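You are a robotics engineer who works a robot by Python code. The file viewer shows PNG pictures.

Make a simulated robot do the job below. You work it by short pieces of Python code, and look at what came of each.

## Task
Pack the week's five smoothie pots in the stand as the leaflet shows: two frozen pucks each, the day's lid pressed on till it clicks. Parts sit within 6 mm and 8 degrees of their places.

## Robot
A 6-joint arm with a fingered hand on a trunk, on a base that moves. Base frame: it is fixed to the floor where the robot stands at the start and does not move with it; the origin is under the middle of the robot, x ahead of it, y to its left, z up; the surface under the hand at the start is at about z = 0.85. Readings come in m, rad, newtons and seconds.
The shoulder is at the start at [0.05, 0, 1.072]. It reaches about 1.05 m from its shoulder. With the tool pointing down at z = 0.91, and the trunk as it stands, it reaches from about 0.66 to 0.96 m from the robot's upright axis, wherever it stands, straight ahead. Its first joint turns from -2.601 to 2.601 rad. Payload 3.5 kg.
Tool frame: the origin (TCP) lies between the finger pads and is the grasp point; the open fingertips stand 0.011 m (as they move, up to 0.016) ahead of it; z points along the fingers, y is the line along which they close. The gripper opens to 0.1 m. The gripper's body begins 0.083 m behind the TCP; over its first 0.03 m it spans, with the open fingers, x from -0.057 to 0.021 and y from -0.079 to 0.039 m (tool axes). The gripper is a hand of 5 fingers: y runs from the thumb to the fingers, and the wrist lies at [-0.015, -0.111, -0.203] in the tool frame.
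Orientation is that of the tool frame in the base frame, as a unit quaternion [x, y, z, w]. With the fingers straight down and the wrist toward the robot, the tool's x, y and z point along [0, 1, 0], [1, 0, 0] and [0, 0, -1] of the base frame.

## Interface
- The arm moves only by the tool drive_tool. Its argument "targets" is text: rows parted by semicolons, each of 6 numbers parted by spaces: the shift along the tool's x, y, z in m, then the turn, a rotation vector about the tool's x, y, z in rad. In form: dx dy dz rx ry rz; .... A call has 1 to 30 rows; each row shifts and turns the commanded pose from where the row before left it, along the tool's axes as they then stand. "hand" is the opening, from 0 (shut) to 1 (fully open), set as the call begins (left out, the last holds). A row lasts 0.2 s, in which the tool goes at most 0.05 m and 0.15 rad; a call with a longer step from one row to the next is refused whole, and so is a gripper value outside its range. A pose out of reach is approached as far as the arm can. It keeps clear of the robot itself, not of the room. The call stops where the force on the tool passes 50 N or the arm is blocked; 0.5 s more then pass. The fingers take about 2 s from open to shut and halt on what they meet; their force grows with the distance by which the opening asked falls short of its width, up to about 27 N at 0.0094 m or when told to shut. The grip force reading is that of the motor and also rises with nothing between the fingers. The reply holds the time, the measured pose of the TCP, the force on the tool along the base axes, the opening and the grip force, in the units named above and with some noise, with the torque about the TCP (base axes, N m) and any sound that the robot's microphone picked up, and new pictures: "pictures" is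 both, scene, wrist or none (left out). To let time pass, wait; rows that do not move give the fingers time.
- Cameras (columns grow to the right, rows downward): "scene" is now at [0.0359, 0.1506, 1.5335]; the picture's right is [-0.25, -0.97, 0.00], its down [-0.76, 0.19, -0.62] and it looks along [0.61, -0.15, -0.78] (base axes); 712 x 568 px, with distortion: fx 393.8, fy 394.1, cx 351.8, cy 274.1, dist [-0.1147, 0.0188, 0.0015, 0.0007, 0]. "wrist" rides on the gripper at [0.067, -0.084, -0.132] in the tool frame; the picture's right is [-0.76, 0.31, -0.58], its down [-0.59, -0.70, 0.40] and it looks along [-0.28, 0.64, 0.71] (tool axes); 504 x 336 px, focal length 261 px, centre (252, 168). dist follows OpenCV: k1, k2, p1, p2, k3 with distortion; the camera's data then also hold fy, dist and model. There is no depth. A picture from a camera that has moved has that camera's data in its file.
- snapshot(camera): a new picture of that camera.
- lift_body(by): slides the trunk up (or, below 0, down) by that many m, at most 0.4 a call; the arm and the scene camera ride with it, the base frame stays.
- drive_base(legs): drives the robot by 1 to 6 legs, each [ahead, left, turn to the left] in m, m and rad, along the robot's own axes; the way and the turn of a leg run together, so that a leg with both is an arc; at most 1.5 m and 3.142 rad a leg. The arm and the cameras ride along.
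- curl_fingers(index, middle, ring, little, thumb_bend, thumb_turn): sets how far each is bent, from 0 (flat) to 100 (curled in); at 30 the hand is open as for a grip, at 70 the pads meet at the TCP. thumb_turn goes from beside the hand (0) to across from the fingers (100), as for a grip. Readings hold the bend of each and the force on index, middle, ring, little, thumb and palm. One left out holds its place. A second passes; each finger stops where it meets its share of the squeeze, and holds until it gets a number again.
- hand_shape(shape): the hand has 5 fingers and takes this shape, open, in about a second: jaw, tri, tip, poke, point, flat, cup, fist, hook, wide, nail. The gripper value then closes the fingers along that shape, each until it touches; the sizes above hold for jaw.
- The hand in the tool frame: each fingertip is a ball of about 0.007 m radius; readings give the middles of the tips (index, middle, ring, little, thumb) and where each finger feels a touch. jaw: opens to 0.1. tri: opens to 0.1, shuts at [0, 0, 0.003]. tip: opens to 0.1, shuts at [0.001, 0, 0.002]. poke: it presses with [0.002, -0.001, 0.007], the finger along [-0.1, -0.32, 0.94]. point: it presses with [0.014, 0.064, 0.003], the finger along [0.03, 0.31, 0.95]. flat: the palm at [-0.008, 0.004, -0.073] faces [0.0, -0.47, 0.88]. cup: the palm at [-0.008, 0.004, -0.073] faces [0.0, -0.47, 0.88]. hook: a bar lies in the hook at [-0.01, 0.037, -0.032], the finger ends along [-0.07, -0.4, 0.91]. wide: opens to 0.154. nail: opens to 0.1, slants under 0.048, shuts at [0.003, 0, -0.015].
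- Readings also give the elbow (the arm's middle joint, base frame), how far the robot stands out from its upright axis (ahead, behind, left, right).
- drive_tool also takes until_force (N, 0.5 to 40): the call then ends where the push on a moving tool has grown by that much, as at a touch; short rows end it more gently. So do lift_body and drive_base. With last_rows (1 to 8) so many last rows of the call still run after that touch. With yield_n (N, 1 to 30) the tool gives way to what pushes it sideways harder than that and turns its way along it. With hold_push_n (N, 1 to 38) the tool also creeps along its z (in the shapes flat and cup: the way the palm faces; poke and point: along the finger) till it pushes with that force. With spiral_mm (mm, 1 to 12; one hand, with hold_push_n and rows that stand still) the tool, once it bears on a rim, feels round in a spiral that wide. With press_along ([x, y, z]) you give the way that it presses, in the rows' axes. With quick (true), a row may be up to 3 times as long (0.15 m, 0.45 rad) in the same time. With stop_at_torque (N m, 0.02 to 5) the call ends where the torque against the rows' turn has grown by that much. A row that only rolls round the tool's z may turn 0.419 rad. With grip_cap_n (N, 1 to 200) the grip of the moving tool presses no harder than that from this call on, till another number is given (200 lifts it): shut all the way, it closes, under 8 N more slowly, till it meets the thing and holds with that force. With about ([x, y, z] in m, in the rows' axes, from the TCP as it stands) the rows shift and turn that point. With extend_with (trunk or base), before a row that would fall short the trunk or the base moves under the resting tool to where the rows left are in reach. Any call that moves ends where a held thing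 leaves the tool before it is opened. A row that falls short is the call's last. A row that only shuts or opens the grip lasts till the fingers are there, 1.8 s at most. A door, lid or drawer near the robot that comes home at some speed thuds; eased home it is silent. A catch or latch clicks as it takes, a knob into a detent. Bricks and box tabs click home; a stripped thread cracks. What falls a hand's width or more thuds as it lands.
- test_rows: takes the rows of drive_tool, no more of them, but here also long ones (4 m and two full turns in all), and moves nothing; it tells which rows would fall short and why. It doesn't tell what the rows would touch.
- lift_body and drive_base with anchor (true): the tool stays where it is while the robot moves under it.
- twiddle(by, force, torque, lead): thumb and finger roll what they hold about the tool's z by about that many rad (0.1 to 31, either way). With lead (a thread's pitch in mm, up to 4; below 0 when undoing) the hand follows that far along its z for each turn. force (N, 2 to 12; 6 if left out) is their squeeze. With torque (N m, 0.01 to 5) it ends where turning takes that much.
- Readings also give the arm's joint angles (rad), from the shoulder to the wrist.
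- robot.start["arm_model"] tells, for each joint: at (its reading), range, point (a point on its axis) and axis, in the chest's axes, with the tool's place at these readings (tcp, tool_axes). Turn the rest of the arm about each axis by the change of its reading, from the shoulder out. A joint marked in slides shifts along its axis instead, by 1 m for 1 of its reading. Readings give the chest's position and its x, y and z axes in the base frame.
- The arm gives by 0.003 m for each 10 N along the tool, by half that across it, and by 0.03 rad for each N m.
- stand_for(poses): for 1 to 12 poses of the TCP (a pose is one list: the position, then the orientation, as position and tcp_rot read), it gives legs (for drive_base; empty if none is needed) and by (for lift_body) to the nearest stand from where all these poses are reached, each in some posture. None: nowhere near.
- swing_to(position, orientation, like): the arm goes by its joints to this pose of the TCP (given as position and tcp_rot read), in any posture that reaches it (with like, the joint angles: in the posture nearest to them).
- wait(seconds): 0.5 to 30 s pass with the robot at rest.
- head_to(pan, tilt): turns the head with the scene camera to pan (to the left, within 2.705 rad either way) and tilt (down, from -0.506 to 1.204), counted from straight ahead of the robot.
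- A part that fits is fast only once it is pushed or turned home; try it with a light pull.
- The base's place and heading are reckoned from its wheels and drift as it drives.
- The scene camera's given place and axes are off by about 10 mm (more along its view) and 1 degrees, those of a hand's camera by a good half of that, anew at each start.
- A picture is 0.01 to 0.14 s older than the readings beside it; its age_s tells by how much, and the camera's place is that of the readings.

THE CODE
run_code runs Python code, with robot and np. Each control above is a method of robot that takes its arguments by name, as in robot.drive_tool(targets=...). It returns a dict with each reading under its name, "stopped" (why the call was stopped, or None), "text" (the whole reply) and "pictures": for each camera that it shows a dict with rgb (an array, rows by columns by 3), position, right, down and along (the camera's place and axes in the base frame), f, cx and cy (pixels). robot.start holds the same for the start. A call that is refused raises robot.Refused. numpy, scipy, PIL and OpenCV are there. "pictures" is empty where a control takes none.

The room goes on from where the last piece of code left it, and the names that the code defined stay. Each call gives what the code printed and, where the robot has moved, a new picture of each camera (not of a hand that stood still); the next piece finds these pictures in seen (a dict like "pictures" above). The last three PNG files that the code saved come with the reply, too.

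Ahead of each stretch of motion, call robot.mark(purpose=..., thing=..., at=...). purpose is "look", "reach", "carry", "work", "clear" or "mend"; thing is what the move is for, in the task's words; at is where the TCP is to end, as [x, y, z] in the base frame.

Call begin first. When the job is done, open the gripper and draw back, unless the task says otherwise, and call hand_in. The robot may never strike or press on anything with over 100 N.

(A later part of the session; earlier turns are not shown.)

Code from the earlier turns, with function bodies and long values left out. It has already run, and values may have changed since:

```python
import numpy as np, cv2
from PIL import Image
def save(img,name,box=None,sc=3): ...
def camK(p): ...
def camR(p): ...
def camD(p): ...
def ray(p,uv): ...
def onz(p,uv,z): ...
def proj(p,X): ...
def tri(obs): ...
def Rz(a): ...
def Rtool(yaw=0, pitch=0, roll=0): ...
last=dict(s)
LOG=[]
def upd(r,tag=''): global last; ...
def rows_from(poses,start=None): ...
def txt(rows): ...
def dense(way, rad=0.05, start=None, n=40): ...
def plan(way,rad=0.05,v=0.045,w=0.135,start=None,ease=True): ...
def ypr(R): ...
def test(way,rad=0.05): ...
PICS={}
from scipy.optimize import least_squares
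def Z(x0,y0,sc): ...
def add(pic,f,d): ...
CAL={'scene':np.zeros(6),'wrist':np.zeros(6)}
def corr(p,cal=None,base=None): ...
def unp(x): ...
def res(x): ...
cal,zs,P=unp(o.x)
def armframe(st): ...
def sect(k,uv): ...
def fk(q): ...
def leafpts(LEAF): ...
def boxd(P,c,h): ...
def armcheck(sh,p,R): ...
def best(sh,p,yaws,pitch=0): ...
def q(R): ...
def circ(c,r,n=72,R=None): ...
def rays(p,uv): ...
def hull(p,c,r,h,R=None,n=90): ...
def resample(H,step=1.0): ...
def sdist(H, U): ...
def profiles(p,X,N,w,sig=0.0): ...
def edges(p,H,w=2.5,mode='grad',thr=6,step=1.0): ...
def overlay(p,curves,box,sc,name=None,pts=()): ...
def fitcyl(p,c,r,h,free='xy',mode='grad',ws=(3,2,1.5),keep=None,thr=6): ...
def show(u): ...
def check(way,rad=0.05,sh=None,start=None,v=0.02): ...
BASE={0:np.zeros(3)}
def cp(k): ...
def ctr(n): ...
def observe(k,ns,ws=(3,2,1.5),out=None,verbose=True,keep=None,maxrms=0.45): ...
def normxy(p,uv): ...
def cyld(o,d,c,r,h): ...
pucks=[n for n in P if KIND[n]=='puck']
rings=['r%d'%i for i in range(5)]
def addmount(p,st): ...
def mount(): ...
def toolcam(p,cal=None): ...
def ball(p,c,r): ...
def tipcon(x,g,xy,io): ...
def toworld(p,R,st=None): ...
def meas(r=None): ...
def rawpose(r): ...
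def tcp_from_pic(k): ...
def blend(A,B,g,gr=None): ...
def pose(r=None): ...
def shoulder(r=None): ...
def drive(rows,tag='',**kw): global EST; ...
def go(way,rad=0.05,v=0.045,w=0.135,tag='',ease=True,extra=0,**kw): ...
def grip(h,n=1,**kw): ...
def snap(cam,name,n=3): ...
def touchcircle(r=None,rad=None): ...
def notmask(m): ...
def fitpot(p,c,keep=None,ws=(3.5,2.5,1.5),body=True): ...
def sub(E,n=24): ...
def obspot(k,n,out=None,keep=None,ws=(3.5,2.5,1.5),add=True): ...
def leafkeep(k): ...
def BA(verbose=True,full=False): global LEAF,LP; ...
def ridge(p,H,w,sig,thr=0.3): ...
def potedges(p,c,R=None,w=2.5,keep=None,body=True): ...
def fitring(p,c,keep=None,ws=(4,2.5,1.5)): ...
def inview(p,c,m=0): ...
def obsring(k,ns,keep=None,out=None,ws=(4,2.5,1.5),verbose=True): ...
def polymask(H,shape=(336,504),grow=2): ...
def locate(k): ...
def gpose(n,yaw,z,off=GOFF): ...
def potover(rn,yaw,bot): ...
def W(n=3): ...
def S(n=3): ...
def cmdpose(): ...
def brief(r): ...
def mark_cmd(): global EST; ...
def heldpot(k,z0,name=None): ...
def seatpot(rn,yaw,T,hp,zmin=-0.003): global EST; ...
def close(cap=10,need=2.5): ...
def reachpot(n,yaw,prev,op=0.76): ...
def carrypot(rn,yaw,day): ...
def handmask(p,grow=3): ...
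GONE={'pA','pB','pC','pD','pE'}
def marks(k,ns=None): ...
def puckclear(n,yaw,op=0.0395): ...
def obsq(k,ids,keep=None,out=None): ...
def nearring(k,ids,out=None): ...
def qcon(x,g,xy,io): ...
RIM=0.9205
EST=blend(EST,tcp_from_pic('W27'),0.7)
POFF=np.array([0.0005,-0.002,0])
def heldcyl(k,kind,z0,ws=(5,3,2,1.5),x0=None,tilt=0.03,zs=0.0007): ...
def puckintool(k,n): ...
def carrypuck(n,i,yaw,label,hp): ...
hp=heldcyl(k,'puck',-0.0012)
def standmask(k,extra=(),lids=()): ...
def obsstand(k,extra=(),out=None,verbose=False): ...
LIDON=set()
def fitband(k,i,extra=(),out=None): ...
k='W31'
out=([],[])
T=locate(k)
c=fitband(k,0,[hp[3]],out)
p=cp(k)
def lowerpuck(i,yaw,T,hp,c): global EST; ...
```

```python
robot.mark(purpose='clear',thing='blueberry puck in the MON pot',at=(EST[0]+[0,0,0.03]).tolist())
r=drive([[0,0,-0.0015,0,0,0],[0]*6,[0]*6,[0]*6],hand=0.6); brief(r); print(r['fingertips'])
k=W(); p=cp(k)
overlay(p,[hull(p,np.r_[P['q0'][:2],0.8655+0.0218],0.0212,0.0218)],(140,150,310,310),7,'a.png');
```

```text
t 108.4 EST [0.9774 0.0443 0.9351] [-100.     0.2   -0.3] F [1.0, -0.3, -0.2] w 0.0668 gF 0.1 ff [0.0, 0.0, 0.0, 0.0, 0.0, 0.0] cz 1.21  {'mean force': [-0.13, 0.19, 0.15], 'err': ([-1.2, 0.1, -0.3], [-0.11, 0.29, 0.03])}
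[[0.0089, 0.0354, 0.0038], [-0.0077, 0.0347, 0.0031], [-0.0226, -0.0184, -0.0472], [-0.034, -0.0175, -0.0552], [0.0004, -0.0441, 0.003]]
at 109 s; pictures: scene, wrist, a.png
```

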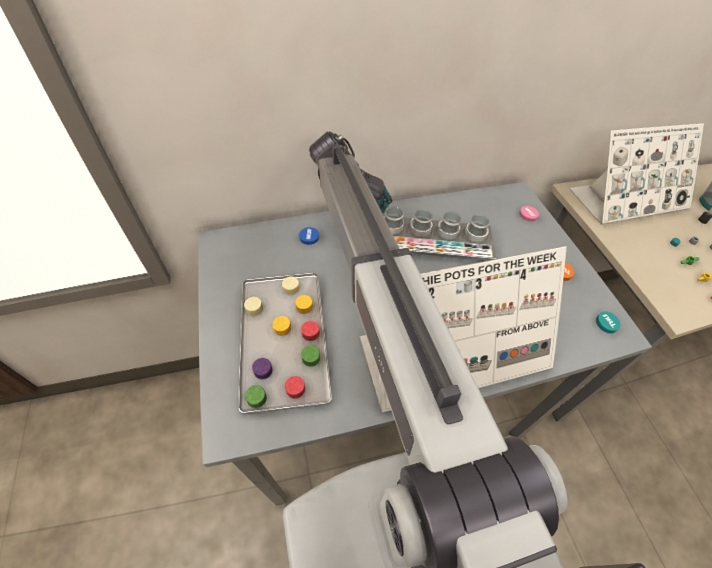

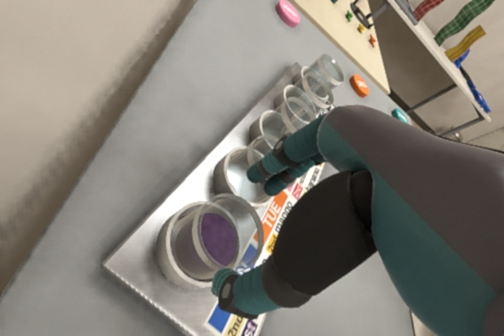

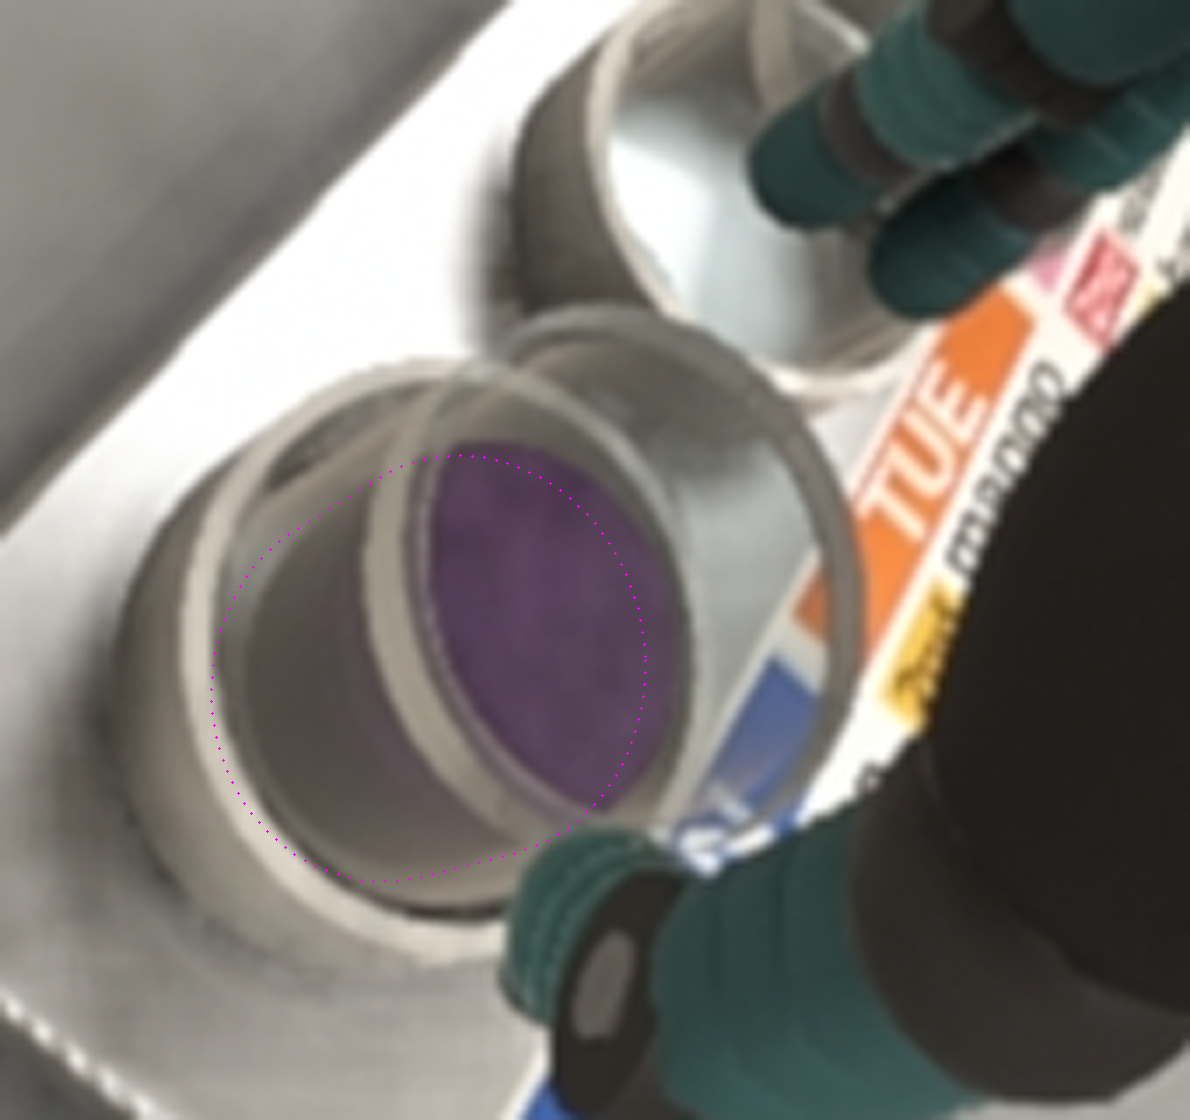

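```python
out=([],[]); obsstand(k,[],out); T=locate(k); p=cp(k); print(k,T[0])
u=fitcyl(p,np.r_[P['q0'][:2],RIM+0.001],0.026,0,'xyz','grad',(2.5,2,1.5),lambda E:(E[:,0]>212)&(E[:,1]<262)&((E[:,0]>235)|(E[:,1]<205))); print('rim',show(u),P['r0'])
def pucktop(k,i,z,col=None):
    p=cp(k); rimH=hull(p,np.r_[P['q%d'%i][:2],RIM],0.0235,0); keep=lambda E:(sdist(rimH,E)<-1.5)&notmask(handmask(p))(E)
    v=fitcyl(p,np.r_[P['q%d'%i][:2],z],0.0208,0,'xy','chroma',(6,4,2,1.5),keep,thr=2); print('puck top at z=%.4f'%z,'off',np.round((np.array([v['x'],v['y']])-P['q%d'%i][:2])*1e3,1),v['n'],'rms %.2f'%v['rms']); return v
v=pucktop(k,0,0.889)
overlay(p,[u['H'],v['H']],(140,150,310,310),7,'a.png',[u['E'],v['E']]);
```

```text
locate W34 [ 0.1  1.4 -0.2  0.8 -0.3  0.1] n 3
W34 [0.9757 0.0453 0.935 ]
rim x 0.9824 y 0.0531 z 0.9219 r 0.0260 h 0.0000 n 101 rms 0.12 [0.9823 0.0523 0.8848]
puck top at z=0.8890 off [-2.9 -0.8] 75 rms 0.33
at 109 s; pictures: a.png
```

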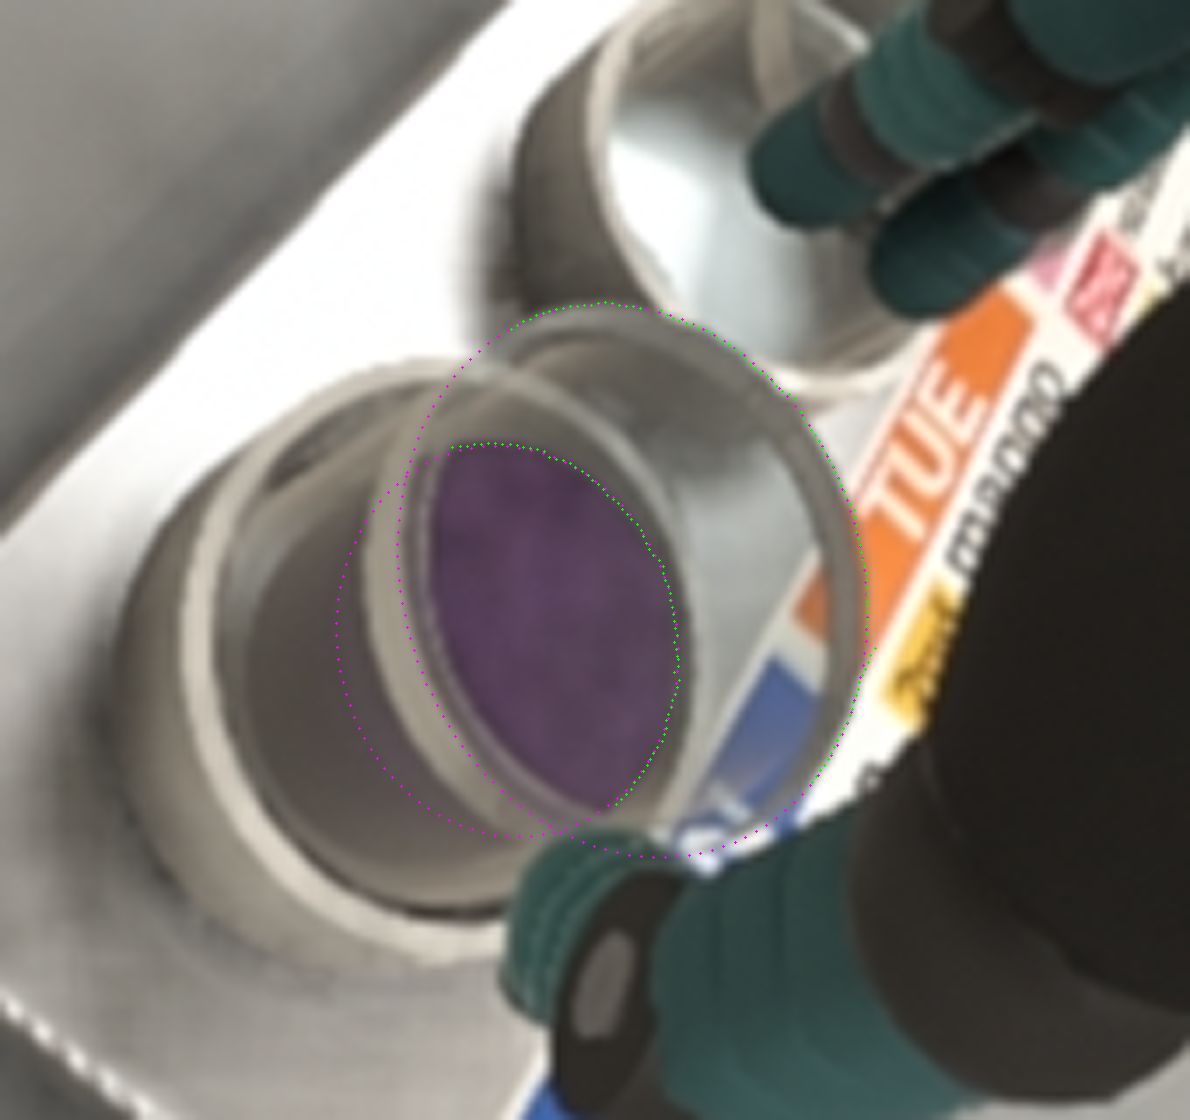

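```python
RIM=0.922; P['q0'][:2]=[0.9823,0.0529]
def reachpuck(n,yaw,label,op=0.58):
    mark_cmd()
    g,R=gpose(n,yaw,0.875,POFF); p0=EST[0]
    via=np.array([max(0.80,g[0]+0.03),0.22,0.975]); way=[(np.r_[p0[:2],0.972],EST[1]),(via,blend((p0,EST[1]),(p0,R),0.5)[1]),(np.r_[g[:2],0.93],R),(g,R)]
    rad=[0.025,0.08,0.03]; o=check(way,rad); print('finger clearance %.0f mm'%(puckclear(n,yaw)*1e3))
    assert o[:,0].min()>0.012 and o[:,2].min()>0.003 and o[:,2].max()<0.329 and o[:,3].max()<1.99
    robot.mark(purpose='reach',thing=label,at=g.tolist())
    r=go(way,rad,v=0.045,hand=op); print(r['fingertips'][0],r['fingertips'][4])
    k=W(); t,u=puckintool(k,n); return r,t,u,k
def lowerpuck(i,yaw,T,hp,c):
    global EST
    cm=cmdpose(); EST=blend(EST,T,0.9); EST=(np.r_[0.55*EST[0][:2]+0.45*cm[:2],0.3*EST[0][2]+0.7*cm[2]],EST[1]); R=Rtool(yaw)
    tgt=np.r_[(c[:2]+P['q%d'%i][:2])/2,0]-R@hp[2]; tgt[2]=RIM+0.0138
    way=[(tgt+[0,0,0.012],R),(tgt,R)]; check(way,0.002)
    r=go(way,0.002,v=0.005,ease=False,until_force=2.5)
    k=W(); h=heldcyl(k,'puck',hp[0][2]); out=([],[]); obsstand(k,[h[3]],out); T=locate(k); c=fitband(k,i,[h[3]],out); d=(T[0]+T[1]@h[2]-np.r_[c[:2],RIM])*1e3
    print('pic',T[0],'cmd',cmdpose(),'puck-pot',d); p=cp(k); IM.append(overlay(p,[hull(p,np.r_[c[:2],RIM],0.026,0),h[3]],(150,150,300,300),4,None,out[1])); return r,d,h
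def droppuck(i,z,label):
    robot.mark(purpose='clear',thing=label,at=(EST[0]+[0,0,0.035]).tolist())
    r=grip(0.58,2)
    k=W(); obsstand(k,[]); locate(k); v=pucktop(k,i,z); IM.append(overlay(cp(k),[v['H']],(150,150,300,300),4,None,[v['E']]))
FL=dict(purple='blueberry',green='spinach',cream='banana',yel='mango',red='strawberry'); DAYS=['MON','TUE','WED','THU','FRI']
def puckcycle(n,gy,i,py,layer):
    global IM
    IM=[]; fl=FL[n[:-1]]
    try:
        r,t,u,k=reachpuck(n,gy,'a frozen %s puck'%fl); IM.append(overlay(cp(k),[u['H']],(160,150,310,300),4,None,[u['E']]))
        if r['stopped'] or abs(t[0]-POFF[0])>0.004 or abs(t[1]-POFF[1])>0.005: print('HALT at grasp'); return
        r=close(8); k=W(); hp=heldcyl(k,'puck',t[2])
        if r['finger forces'][4]<2 or not 0.02<r['gripper_width']<0.04: print('HALT grip'); return
        r=carrypuck(n,i,py,'%s puck to the %s pot'%(fl,DAYS[i]),hp)
        k=W(); hp=heldcyl(k,'puck',t[2]); out=([],[]); obsstand(k,[hp[3]],out); T=locate(k); c=fitband(k,i,[hp[3]],out); d=(T[0]+T[1]@hp[2]-np.r_[c[:2],RIM])*1e3
        print('hover: pic',T[0],'cmd',cmdpose(),'puck-pot',d); p=cp(k); IM.append(overlay(p,[hull(p,np.r_[c[:2],RIM],0.026,0),hp[3]],(150,150,300,300),4,None,out[1]))
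        tilt=np.degrees(np.arccos(-hp[1][2,2]))
        if r['stopped'] or np.linalg.norm(d[:2])>6 or tilt>5: print('HALT at hover',tilt); return
        r,d,h=lowerpuck(i,py,T,hp,c); tilt=np.degrees(np.arccos(-h[1][2,2]))
        if r['stopped'] or np.linalg.norm(d[:2])>2.7 or d[2]>-4 or tilt>4 or r['contact_force'][2]>1.8: print('HALT in mouth',tilt); return
        droppuck(i,0.8905+0.0218*layer,'%s puck in the %s pot'%(fl,DAYS[i]))
    finally:
        while len(IM)<4: IM.append(np.zeros((600,600,3),np.uint8))
        Image.fromarray(np.vstack([np.hstack(IM[:2]),np.hstack(IM[2:4])])).save('a.png')
puckcycle('green1',-110,1,-108,0)
```

```text
clear arm 29 (end 120) hand 70 mm; ext 0.014..0.305; q6 max 1.90; el -0.27..-0.05
finger clearance 42 mm
t 112.5 EST [0.5919 0.2799 0.8743] [-110.     0.1    0.1] F [-0.2, -0.2, -0.2] w 0.0591 gF 0.0 ff [0.0, 0.0, 0.0, 0.0, 0.0, 0.0] cz 1.2107  {'err': ([0.3, 4.3, -2.4], [-0.27, -0.19, 0.12])}
[0.0085, 0.036, 0.0037] [0.0002, -0.0368, 0.0037]
green1 in tool [ 2.4  1.8 -1.7] rms 0.35
t 114.6 EST [0.592  0.2808 0.8737] [-109.9    0.1    0.2] F [-0.2, 0.8, -0.6] w 0.0355 gF 6.0 ff [3.6, 2.6, 0.0, 0.1, 6.4, 0.1] cz 1.2107  {'mean force': [-0.04, 0.05, 0.01], 'err': ([0.2, 3.1, -1.8], [-0.16, -0.11, 0.07])}
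   tips [0.0088, 0.0235, 0.0042] [-0.0093, 0.0208, 0.0025] [-0.0007, -0.0278, 0.0036]
held puck top [ 3.1 -2.  -1.4] bottom [ 3.3 -2.  20.5] tilt [-0.   0.4] tips [ 0.5 -2. ] n 124 134 rms 0.33
clear arm 23 (end 23) hand 69 mm; ext 0.014..0.298; q6 max 1.93; el -0.23..-0.03
t 118.7 EST [ 0.9517 -0.0266  0.9507] [-108.2   -0.2   -0.1] F [-1.0, -0.1, -1.0] w 0.035 gF 5.9 ff [4.0, 1.8, 0.0, 0.0, 5.5, 0.0] cz 1.2109  {'err': ([1.8, -2.7, -2.5], [0.47, 0.04, -0.37])}
held puck top [ 3.3 -2.9 -1.5] bottom [ 3.3 -2.9 20.3] tilt [0.  0.2] tips [ 0.5 -2.8] n 105 134 rms 0.51
locate W37 [-1.9  0.1  0.1  0.5  0.2 -0.3] n 4
band q1 off ring [0.6 1.2] n 59 rms 0.50
hover: pic [ 0.9523 -0.028   0.9482] cmd [ 0.9504 -0.0265  0.9505] puck-pot [ 0.7376 -2.3497  5.8687]
clear arm 23 (end 23) hand 297 mm; ext 0.297..0.297; q6 max 1.64; el -0.09..-0.09
t 119.8 EST [ 0.952  -0.0265  0.936 ] [-108.     0.1   -0.1] F [-0.4, 0.5, -0.2] w 0.035 gF 5.8 ff [4.0, 1.8, 0.0, 0.1, 5.4, 0.0] cz 1.2109  {'err': ([2.8, -1.4, 0.5], [-0.19, 0.26, 0.1])}
held puck top [ 2.5 -2.2 -1.2] bottom [ 2.8 -2.4 20.6] tilt [0.3 0.9] tips [ 0.5 -2.8] n 103 127 rms 0.50
locate W38 [-1.3  0.2  0.7 -0.   0.6 -0.5] n 4
band q1 off ring [-0.5  1.4] n 25 rms 1.18
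pic [ 0.9514 -0.0267  0.9356] cmd [ 0.9504 -0.0255  0.936 ] puck-pot [ 0.2127 -1.7333 -7.0527]
t 121.7 EST [ 0.9526 -0.0268  0.9361] [-107.9    0.2   -0.1] F [-0.1, -0.3, -0.9] w 0.0584 gF 0.1 ff [0.0, 0.1, 0.0, 0.1, 0.1, 0.0] cz 1.2109  {'mean force': [-0.01, 0.1, 0.16], 'err': ([1.9, -1.0, 0.4], [-0.11, 0.16, 0.06])}
   tips [0.0092, 0.0365, 0.0045] [-0.0093, 0.0353, 0.0032] [-0.0006, -0.0372, 0.0033]
locate W39 [-1.   0.2  0.9  0.1  0.4 -1.1] n 4
puck top at z=0.8905 off [0.9 1.6] 64 rms 0.21
at 122 s; pictures: scene, wrist, a.png
```

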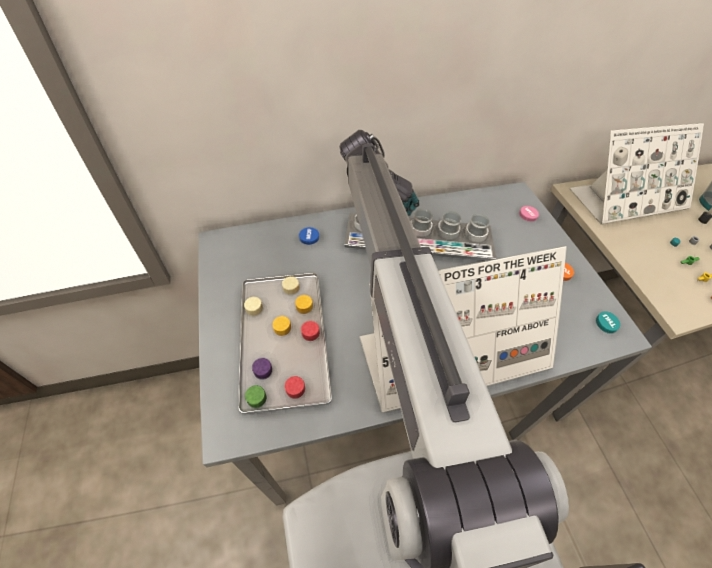

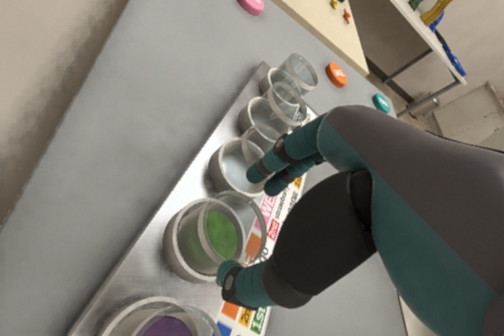

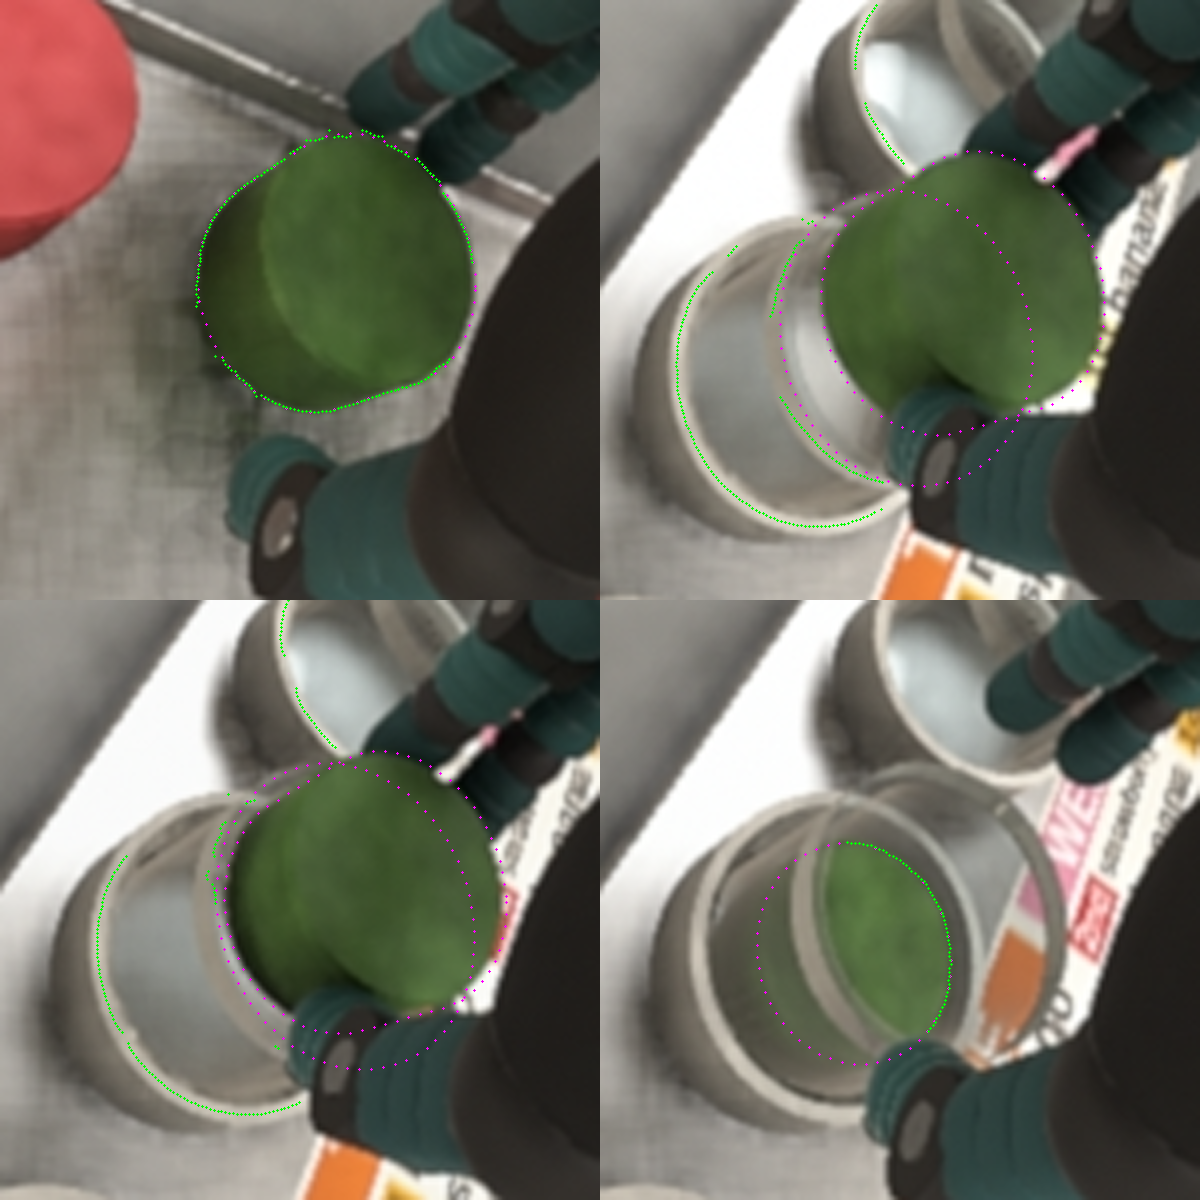

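```python
o=BA(False); print(BASE,CAL['wrist'],[np.round((P['q%d'%i]-P['r%d'%i])[:2]*1e3,1) for i in range(5)])
def yaws(ns):
    sh=shoulder()
    for n in ns: print(n,[(y,round(puckclear(n,y,0.037)*1e3),round(armcheck(sh,np.r_[P[n][:2],0.875],Rtool(y))[2]*1e3)) for y in(-70,-80,-90,-100,-110,-120,-130)])
yaws([n for n in pucks if n not in GONE])
puckcycle('cream1',-105,2,-115,0)
```

```text
{0: array([0., 0., 0.]), 1: array([-0.0013,  0.0008, -0.0025]), 2: array([-0.0048, -0.0027, -0.0014])} [-0.0018  0.0005 -0.0043  0.004   0.0074  0.0013] [array([-0.3,  0.2]), array([-0.2,  0.1]), array([-0.2, -0.5]), array([ 0.1, -0.5]), array([0.4, 0.2])]
cream1 [(-70, 41, 141), (-80, 35, 160), (-90, 28, 178), (-100, 22, 196), (-110, 16, 213), (-120, 10, 228), (-130, 5, 240)]
cream2 [(-70, 43, 152), (-80, 42, 171), (-90, 39, 189), (-100, 34, 205), (-110, 30, 220), (-120, 28, 233), (-130, 28, 243)]
green2 [(-70, 14, -4), (-80, 19, 12), (-90, 20, 27), (-100, 19, 39), (-110, 19, 50), (-120, 22, 58), (-130, 26, 64)]
purple2 [(-70, 23, 20), (-80, 30, 37), (-90, 29, 53), (-100, 25, 67), (-110, 22, 80), (-120, 21, 90), (-130, 22, 98)]
red1 [(-70, 21, 4), (-80, 15, 22), (-90, 9, 41), (-100, 5, 58), (-110, 3, 73), (-120, 3, 87), (-130, 6, 99)]
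red2 [(-70, 21, -65), (-80, 18, -48), (-90, 18, -32), (-100, 19, -17), (-110, 23, -5), (-120, 22, 5), (-130, 20, 14)]
yel1 [(-70, 16, 73), (-80, 20, 92), (-90, 26, 110), (-100, 31, 128), (-110, 24, 145), (-120, 17, 159), (-130, 11, 172)]
yel2 [(-70, 13, 60), (-80, 8, 79), (-90, 5, 96), (-100, 4, 113), (-110, 5, 128), (-120, 4, 141), (-130, 4, 152)]
clear arm 29 (end 85) hand 176 mm; ext 0.194..0.296; q6 max 1.86; el -0.20..-0.05
finger clearance 19 mm
t 124.5 EST [0.8007 0.2961 0.8743] [-105.1   -0.     0. ] F [-0.7, 0.5, -0.5] w 0.0586 gF 0.0 ff [0.0, 0.1, 0.0, 0.0, 0.0, 0.1] cz 1.2108  {'err': ([-2.5, 2.5, -2.3], [-0.02, -0.11, -0.14])}
[0.0092, 0.0365, 0.0045] [-0.0006, -0.0372, 0.0033]
cream1 in tool [ 2.7 -0.2 -2.2] rms 0.25
t 127.1 EST [0.8002 0.2966 0.8739] [-105.1   -0.     0.1] F [-0.4, -0.1, -0.4] w 0.0335 gF 5.6 ff [3.3, 2.0, 0.0, 0.0, 5.3, 0.0] cz 1.2108  {'mean force': [-0.07, -0.07, 0.21], 'err': ([-1.6, 1.9, -1.5], [-0.01, -0.07, -0.09])}
   tips [0.0092, 0.0219, 0.0046] [-0.009, 0.0216, 0.0043] [0.0004, -0.0296, 0.0026]
held puck top [ 1.8 -3.3 -2.1] bottom [ 1.8 -3.3 19.8] tilt [ 0.3 -0.2] tips [ 0.5 -3.1] n 99 112 rms 0.29
clear arm 21 (end 21) hand 171 mm; ext 0.193..0.296; q6 max 1.90; el -0.17..-0.03
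t 130.8 EST [ 0.9248 -0.1054  0.9511] [-114.8    0.     0.1] F [0.1, 0.1, 0.1] w 0.034 gF 5.6 ff [3.1, 2.0, 0.1, 0.0, 4.9, 0.1] cz 1.2109  {'err': ([-0.3, -1.2, 1.0], [-0.16, -0.2, 0.43])}
held puck top [ 1.4 -3.6 -2.1] bottom [ 1.6 -3.6 19.8] tilt [0.1 0.4] tips [ 0.5 -3.3] n 97 112 rms 0.33
locate W42 [-0.2  0.5 -0.   0.3  0.3  0.6] n 4
band q2 off ring [ 0.8 -0.2] n 72 rms 0.59
hover: pic [ 0.925  -0.106   0.9513] cmd [ 0.9265 -0.105   0.9507] puck-pot [-0.8711 -0.9518  9.5557]
clear arm 23 (end 23) hand 267 mm; ext 0.296..0.296; q6 max 1.65; el -0.09..-0.09
t 132.1 EST [ 0.9256 -0.1052  0.9359] [-115.    -0.     0.1] F [-0.2, 0.7, -0.4] w 0.0335 gF 5.6 ff [3.3, 2.2, 0.0, 0.0, 5.2, 0.0] cz 1.2109  {'err': ([0.6, -0.2, 0.4], [-0.05, -0.22, -0.04])}
held puck top [ 0.9 -3.3 -1.9] bottom [ 1.  -3.6 20. ] tilt [0.6 0.2] tips [ 0.5 -3.4] n 67 90 rms 0.47
locate W43 [-0.8  0.6  0.7  0.3  0.4  0.5] n 4
band q2 off ring [0.5 0.7] n 35 rms 0.60
pic [ 0.9261 -0.1053  0.9362] cmd [ 0.9258 -0.1046  0.9357] puck-pot [-0.0953 -1.0106 -5.7326]
t 133.8 EST [ 0.9257 -0.1052  0.936 ] [-115.    -0.     0.1] F [-0.6, -1.2, 0.8] w 0.059 gF 0.1 ff [0.1, 0.0, 0.1, 0.0, 0.0, 0.0] cz 1.2109  {'mean force': [-0.05, -0.09, -0.06], 'err': ([0.2, 0.2, 0.3], [-0.03, -0.13, -0.02])}
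   tips [0.0078, 0.0359, 0.0042] [-0.008, 0.0346, 0.0035] [0.0, -0.0371, 0.0029]
locate W44 [-0.7  0.7  0.7  0.2  0.4  0.4] n 4
puck top at z=0.8905 off [0.2 1.7] 64 rms 0.16
at 134 s; pictures: scene, wrist, a.png
```

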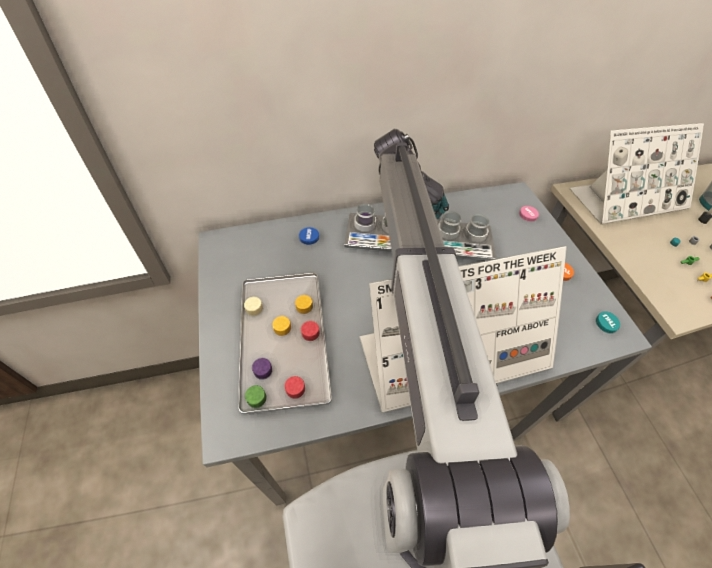

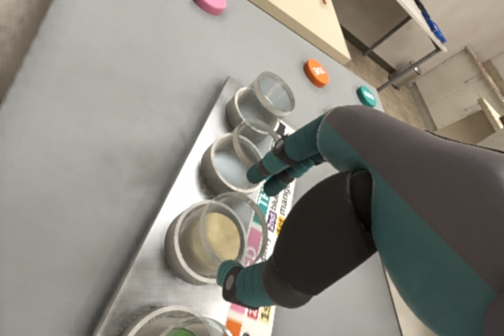

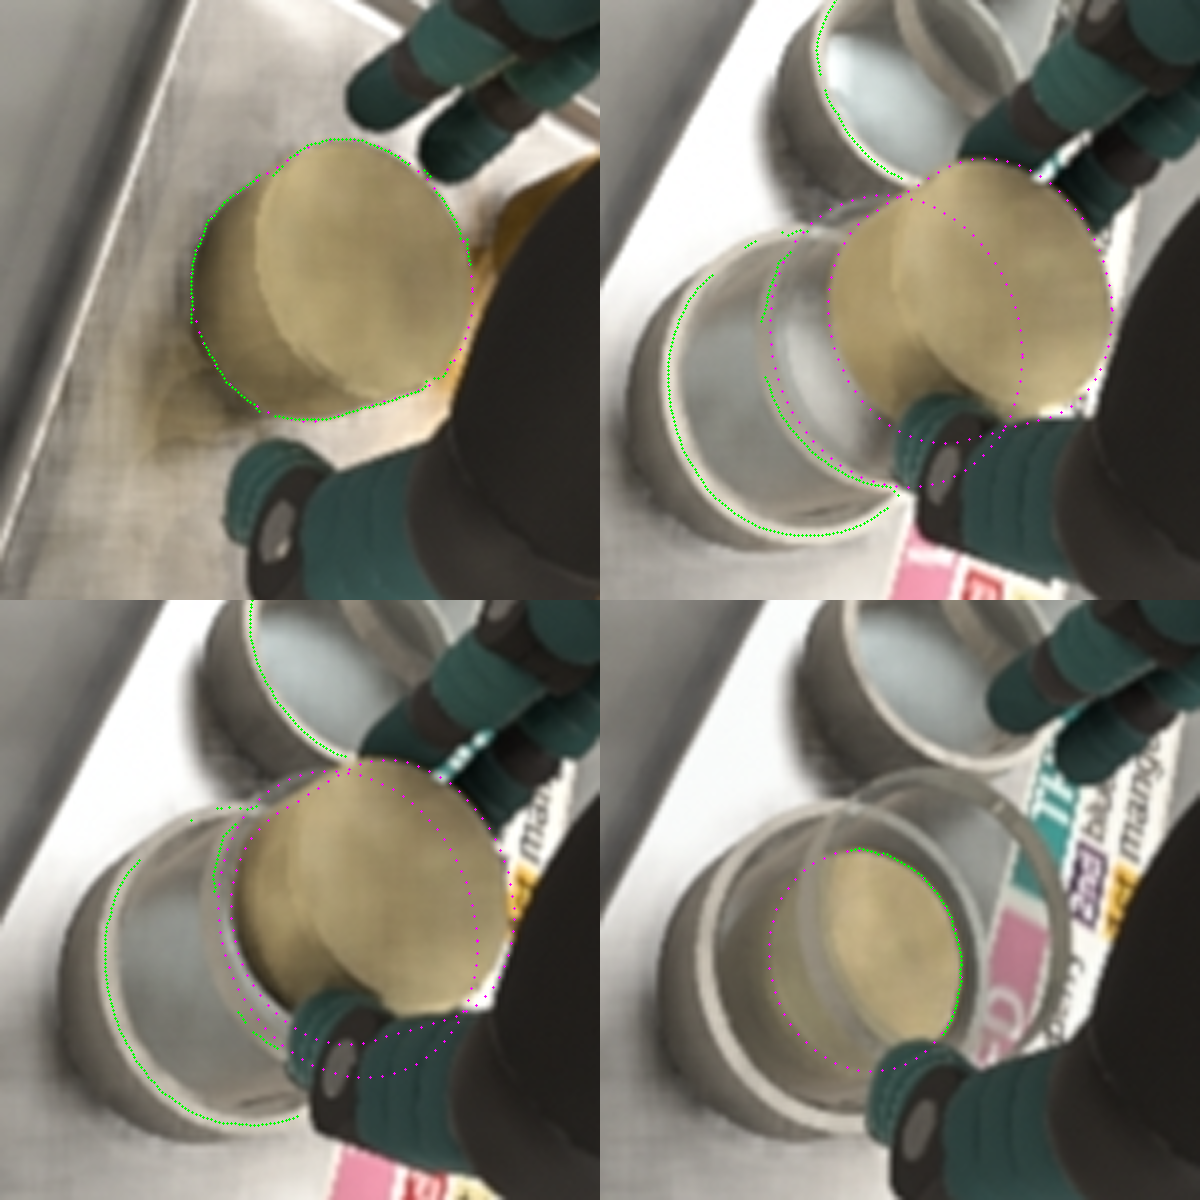

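```python
def reachpuck(n,yaw,label,op=0.58):
    mark_cmd()
    g,R=gpose(n,yaw,0.876,np.array([-0.0005,-0.003,0])); p0=EST[0]
    via=np.array([max(0.80,g[0]+0.03),0.22,0.975]); way=[(np.r_[p0[:2],0.972],EST[1]),(via,blend((p0,EST[1]),(p0,R),0.5)[1]),(np.r_[g[:2],0.93],R),(g,R)]
    rad=[0.025,0.08,0.03]; o=check(way,rad); print('finger clearance %.0f mm'%(puckclear(n,yaw,0.037)*1e3))
    assert o[:,0].min()>0.012 and o[:,2].min()>0.003 and o[:,2].max()<0.329 and o[:,3].max()<1.99
    robot.mark(purpose='reach',thing=label,at=g.tolist())
    r=go(way,rad,v=0.045,hand=op)
    k=W(); t,u=puckintool(k,n); return r,t,u,k
puckcycle('yel1',-108,3,-118,0)
```

```text
clear arm 29 (end 83) hand 124 mm; ext 0.134..0.294; q6 max 1.89; el -0.21..-0.05
finger clearance 37 mm
t 137.4 EST [0.7371 0.2699 0.8763] [-108.1    0.1   -0.1] F [0.6, -0.6, 0.1] w 0.0589 gF 0.1 ff [0.0, 0.0, 0.1, 0.0, 0.0, 0.0] cz 1.2112  {'err': ([1.5, 1.6, 1.1], [-0.06, 0.36, -0.14])}
yel1 in tool [-0.7 -2.1  1.8] rms 0.46
t 139.3 EST [0.7374 0.2702 0.8766] [-108.1    0.1   -0.2] F [0.0, -0.1, 0.1] w 0.0352 gF 5.4 ff [1.8, 0.0, 0.0, 0.0, 2.1, 0.1] cz 1.2112  {'mean force': [-0.1, -0.16, -0.11], 'err': ([1.0, 1.0, 1.0], [-0.04, 0.21, -0.08])}
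   tips [0.0089, 0.019, 0.004] [-0.0084, 0.0243, 0.0043] [-0.0005, -0.0339, 0.0027]
t 140.0 EST [0.7377 0.2704 0.8768] [-108.1    0.1   -0.3] F [0.2, -0.5, -0.4] w 0.0299 gF 5.8 ff [4.0, 2.1, 0.1, 0.0, 6.1, 0.1] cz 1.2112  {'mean force': [0.01, 0.05, 0.38], 'err': ([0.7, 0.7, 0.6], [-0.02, 0.13, -0.05])}
   tips [0.0089, 0.019, 0.004] [-0.0094, 0.0216, 0.0035] [-0.0001, -0.0298, 0.0025]
held puck top [-1.1 -4.7  2.2] bottom [-0.9 -4.9 24.1] tilt [0.6 0.4] tips [ 0.5 -4. ] n 103 114 rms 0.31
clear arm 22 (end 22) hand 120 mm; ext 0.135..0.296; q6 max 1.93; el -0.18..-0.03
t 144.1 EST [ 0.8992 -0.1843  0.9543] [-118.    -0.1   -0. ] F [-0.3, 0.5, -0.5] w 0.0326 gF 5.5 ff [3.8, 2.8, 0.0, 0.0, 5.8, 0.1] cz 1.2111  {'err': ([-1.0, 1.9, -2.5], [0.33, -0.08, -0.1])}
held puck top [-0.9 -3.1  1.8] bottom [-0.9 -3.2 23.7] tilt [0.  0.1] tips [ 0.5 -3.3] n 77 86 rms 0.49
locate W47 [-0.1  0.3 -0.9  2.2 -1.2  1.1] n 3
band q3 off ring [ 1.3 -0.3] n 67 rms 0.53
hover: pic [ 0.8988 -0.1824  0.9524] cmd [ 0.8983 -0.1853  0.9538] puck-pot [-2.7119  0.8736  6.7602]
clear arm 22 (end 22) hand 241 mm; ext 0.297..0.297; q6 max 1.61; el -0.09..-0.09
t 145.3 EST [ 0.901  -0.1837  0.9364] [-118.1    0.1    0.2] F [-0.5, -0.9, -0.3] w 0.0326 gF 5.8 ff [4.0, 2.8, 0.0, 0.0, 5.8, 0.0] cz 1.2111  {'err': ([0.3, -1.8, 2.1], [-0.31, -0.28, -0.21])}
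held puck top [-0.8 -4.1  2.2] bottom [-0.9 -4.3 24. ] tilt [ 0.6 -0.1] tips [ 0.5 -3.3] n 64 89 rms 0.58
locate W48 [ 1.1  0.9 -1.   0.9 -0.7 -0.2] n 3
band not seen
pic [ 0.9012 -0.1837  0.9365] cmd [ 0.9005 -0.185   0.9369] puck-pot [ 1.6541  0.4256 -9.4695]
t 147.0 EST [ 0.901  -0.1841  0.9369] [-118.1    0.1    0.2] F [-0.4, 0.4, -0.7] w 0.0588 gF 0.1 ff [0.1, 0.0, 0.0, 0.1, 0.0, 0.0] cz 1.2111  {'mean force': [-0.18, -0.14, -0.2], 'err': ([0.0, -1.3, 1.6], [-0.18, -0.17, -0.02])}
   tips [0.0092, 0.0359, 0.0038] [-0.0083, 0.0349, 0.0043] [-0.0008, -0.0371, 0.0032]
locate W49 [ 1.1  0.8 -1.1  0.8 -0.7 -0.5] n 3
puck top at z=0.8905 off [ 0.7 -1.5] 66 rms 0.10
at 147 s; pictures: scene, wrist, a.png
```

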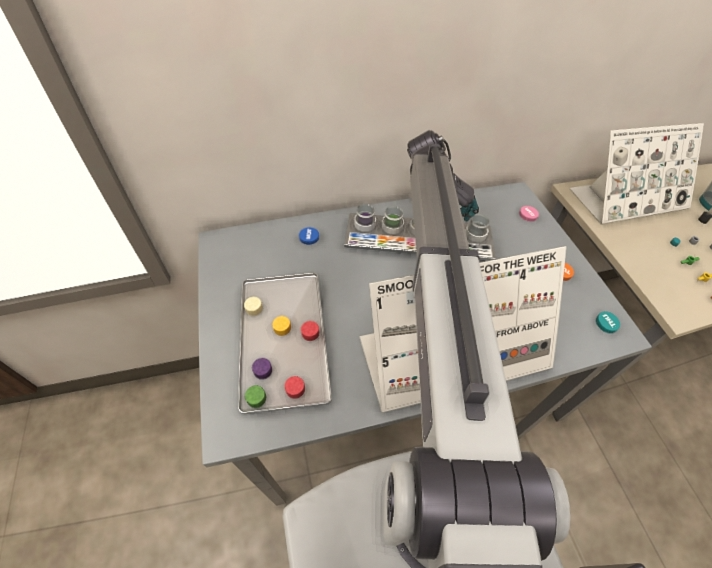

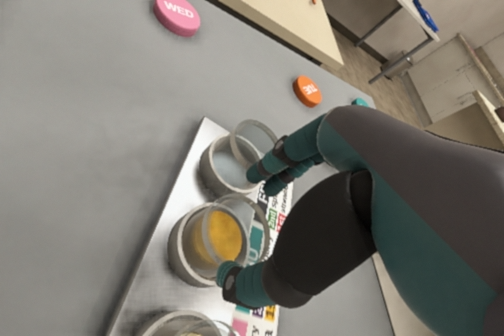

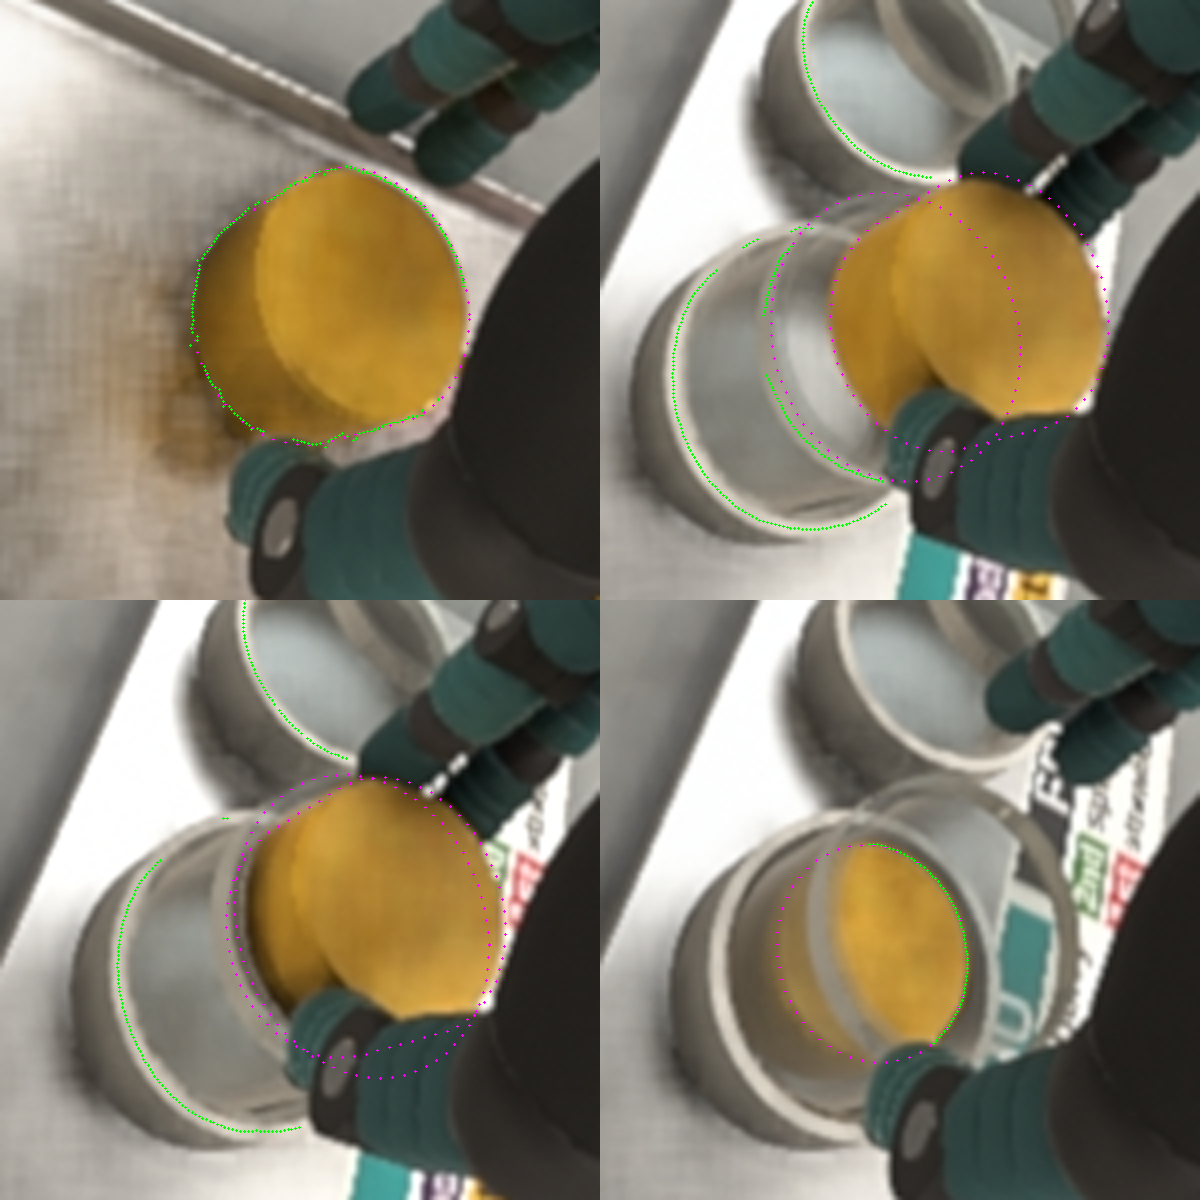

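```python
def reachpuck(n,yaw,label,op=0.58):
    mark_cmd()
    g,R=gpose(n,yaw,0.8746,np.array([0.0,-0.0025,0])); p0=EST[0]
    via=np.array([max(0.80,g[0]+0.03),0.22,0.975]); way=[(np.r_[p0[:2],0.972],EST[1]),(via,blend((p0,EST[1]),(p0,R),0.5)[1]),(np.r_[g[:2],0.93],R),(g,R)]
    if g[0]<0.56: way[1]=(np.array([0.76,0.29,0.975]),Rtool(-108))
    rad=[0.025,0.08,0.03]; o=check(way,rad); print('finger clearance %.0f mm'%(puckclear(n,yaw,0.037)*1e3))
    assert o[:,0].min()>0.012 and o[:,2].min()>0.003 and o[:,2].max()<0.329 and o[:,3].max()<1.99 and o[:,1].min()>0.03
    robot.mark(purpose='reach',thing=label,at=g.tolist())
    r=go(way,rad,v=0.045,hand=op)
    k=W(); t,u=puckintool(k,n); return r,t,u,k
def carrypuck(n,i,yaw,label,hp):
    mark_cmd()
    R=Rtool(yaw); tgt=np.r_[P['q%d'%i][:2],RIM+0.009]-R@hp[2]; p0=EST[0]
    via=np.array([max(0.80,p0[0]+0.03),0.22,0.99]); way=[(np.r_[p0[:2],0.945],EST[1]),(via,blend((p0,EST[1]),(p0,R),0.6)[1]),(tgt+[-0.003,0.003,0.03],R),(tgt,R)]
    if p0[0]<0.56: way[1]=(np.array([0.76,0.29,0.985]),Rtool(-106))
    rad=[0.035,0.08,0.02]; o=check(way+[(tgt-[0,0,0.016],R)],rad+[0.002])
    assert o[:,0].min()>0.012 and o[:,2].min()>0.002 and o[:,2].max()<0.329 and o[:,3].max()<1.995 and o[:,1].min()>0.03
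    robot.mark(purpose='carry',thing=label,at=(tgt-[0,0,0.016]).tolist())
    r=go(way,rad,v=0.045); GONE.add(n); return r
for n,y in(('red2',-122),('red2',-128),('red1',-82)):
    g,R=gpose(n,y,0.8746); print(n,y,np.round(armcheck(shoulder(),g,R),3),np.round(armcheck(shoulder(),g+[0,0,0.07],R),3))
```

```text
red2 -122 [ 0.155  0.105  0.005  1.897 -0.28 ] [ 0.168  0.105 -0.009  2.037 -0.136]
red2 -128 [ 0.149  0.107  0.01   1.916 -0.277] [ 0.162  0.107 -0.004  2.056 -0.135]
red1 -82 [ 0.109  0.089  0.026  1.561 -0.268] [ 0.121  0.061  0.012  1.675 -0.13 ]
at 147 s; pictures: none, as the robot has not moved
```

```python
puckcycle('red1',-82,4,-118,0)
```

```text
clear arm 33 (end 110) hand 73 mm; ext 0.019..0.295; q6 max 1.78; el -0.27..-0.05
finger clearance 14 mm
t 151.3 EST [0.6577 0.2669 0.8744] [-81.9   0.    0. ] F [-0.3, 0.2, 0.3] w 0.0588 gF 0.0 ff [0.1, 0.1, 0.0, 0.0, 0.0, 0.0] cz 1.211  {'err': ([-2.2, -2.1, -0.6], [-0.11, -0.12, 0.29])}
red1 in tool [ 1.7 -4.1  0.5] rms 0.24
t 153.4 EST [0.6572 0.2665 0.8743] [-81.8   0.1   0.1] F [0.6, 0.5, 0.1] w 0.037 gF 7.9 ff [0.1, 4.9, 0.0, 0.0, 4.8, 0.1] cz 1.211  {'mean force': [-0.09, -0.1, 0.09], 'err': ([-1.5, -1.4, -0.4], [-0.06, -0.07, 0.18])}
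   tips [0.0088, 0.0295, 0.0045] [-0.0087, 0.0237, 0.0042] [0.0013, -0.0264, 0.0021]
held puck top [2.4 1.5 0.5] bottom [ 2.5  1.4 22.3] tilt [0.2 0.1] tips [0.5 0.9] n 133 136 rms 0.23
clear arm 21 (end 21) hand 67 mm; ext 0.015..0.294; q6 max 1.83; el -0.23..-0.03
t 158.0 EST [ 0.8725 -0.2534  0.9527] [-118.1   -0.1   -0. ] F [0.6, 0.1, -0.2] w 0.0338 gF 8.2 ff [0.4, 6.4, 0.1, 0.1, 6.8, 0.0] cz 1.2105  {'err': ([-0.5, 2.7, -2.1], [0.22, -0.06, -0.21])}
held puck top [ 1.6 -0.4  0.6] bottom [ 1.5 -0.5 22.4] tilt [ 0.4 -0.1] tips [ 0.5 -0.6] n 83 108 rms 0.38
locate W52 [-0.2  1.7  0.2  0.3  0.1 -0.2] n 1
band q4 off ring [1.8 1. ] n 51 rms 0.37
hover: pic [ 0.8715 -0.252   0.9505] cmd [ 0.8719 -0.2544  0.9518] puck-pot [-2.4346  3.5269  6.0336]
clear arm 20 (end 20) hand 215 mm; ext 0.294..0.294; q6 max 1.56; el -0.09..-0.09
t 159.4 EST [ 0.8734 -0.2563  0.9358] [-118.1   -0.1   -0. ] F [0.1, 0.0, 0.2] w 0.0335 gF 7.3 ff [0.7, 6.1, 0.0, 0.0, 6.5, 0.1] cz 1.2105  {'err': ([0.8, -1.3, -0.1], [0.22, -0.06, -0.21])}
held puck top [ 2.4 -0.3  0.7] bottom [ 2.2 -0.4 22.5] tilt [ 0.3 -0.6] tips [ 0.5 -0.4] n 85 101 rms 0.48
locate W53 [-0.1  0.6  0.3  0.1  0.1 -0.1] n 1
band not seen
pic [ 0.8736 -0.2567  0.936 ] cmd [ 0.8735 -0.2572  0.9357] puck-pot [ 1.5928 -0.6219 -8.5124]
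t 161.3 EST [ 0.8736 -0.2566  0.9358] [-118.1   -0.1   -0. ] F [-0.3, 0.4, 0.3] w 0.0576 gF 0.0 ff [0.0, 0.0, 0.1, 0.0, 0.0, 0.0] cz 1.2105  {'mean force': [0.02, 0.09, -0.18], 'err': ([0.5, -0.9, 0.0], [0.13, -0.03, -0.13])}
   tips [0.0082, 0.0367, 0.004] [-0.0092, 0.0369, 0.0038] [-0.0006, -0.0378, 0.0025]
locate W54 [ 0.1  0.5  0.2  0.1 -0.  -0.1] n 1
puck top at z=0.8905 off [0.7 0.4] 63 rms 0.09
at 161 s; pictures: scene, wrist, a.png
```

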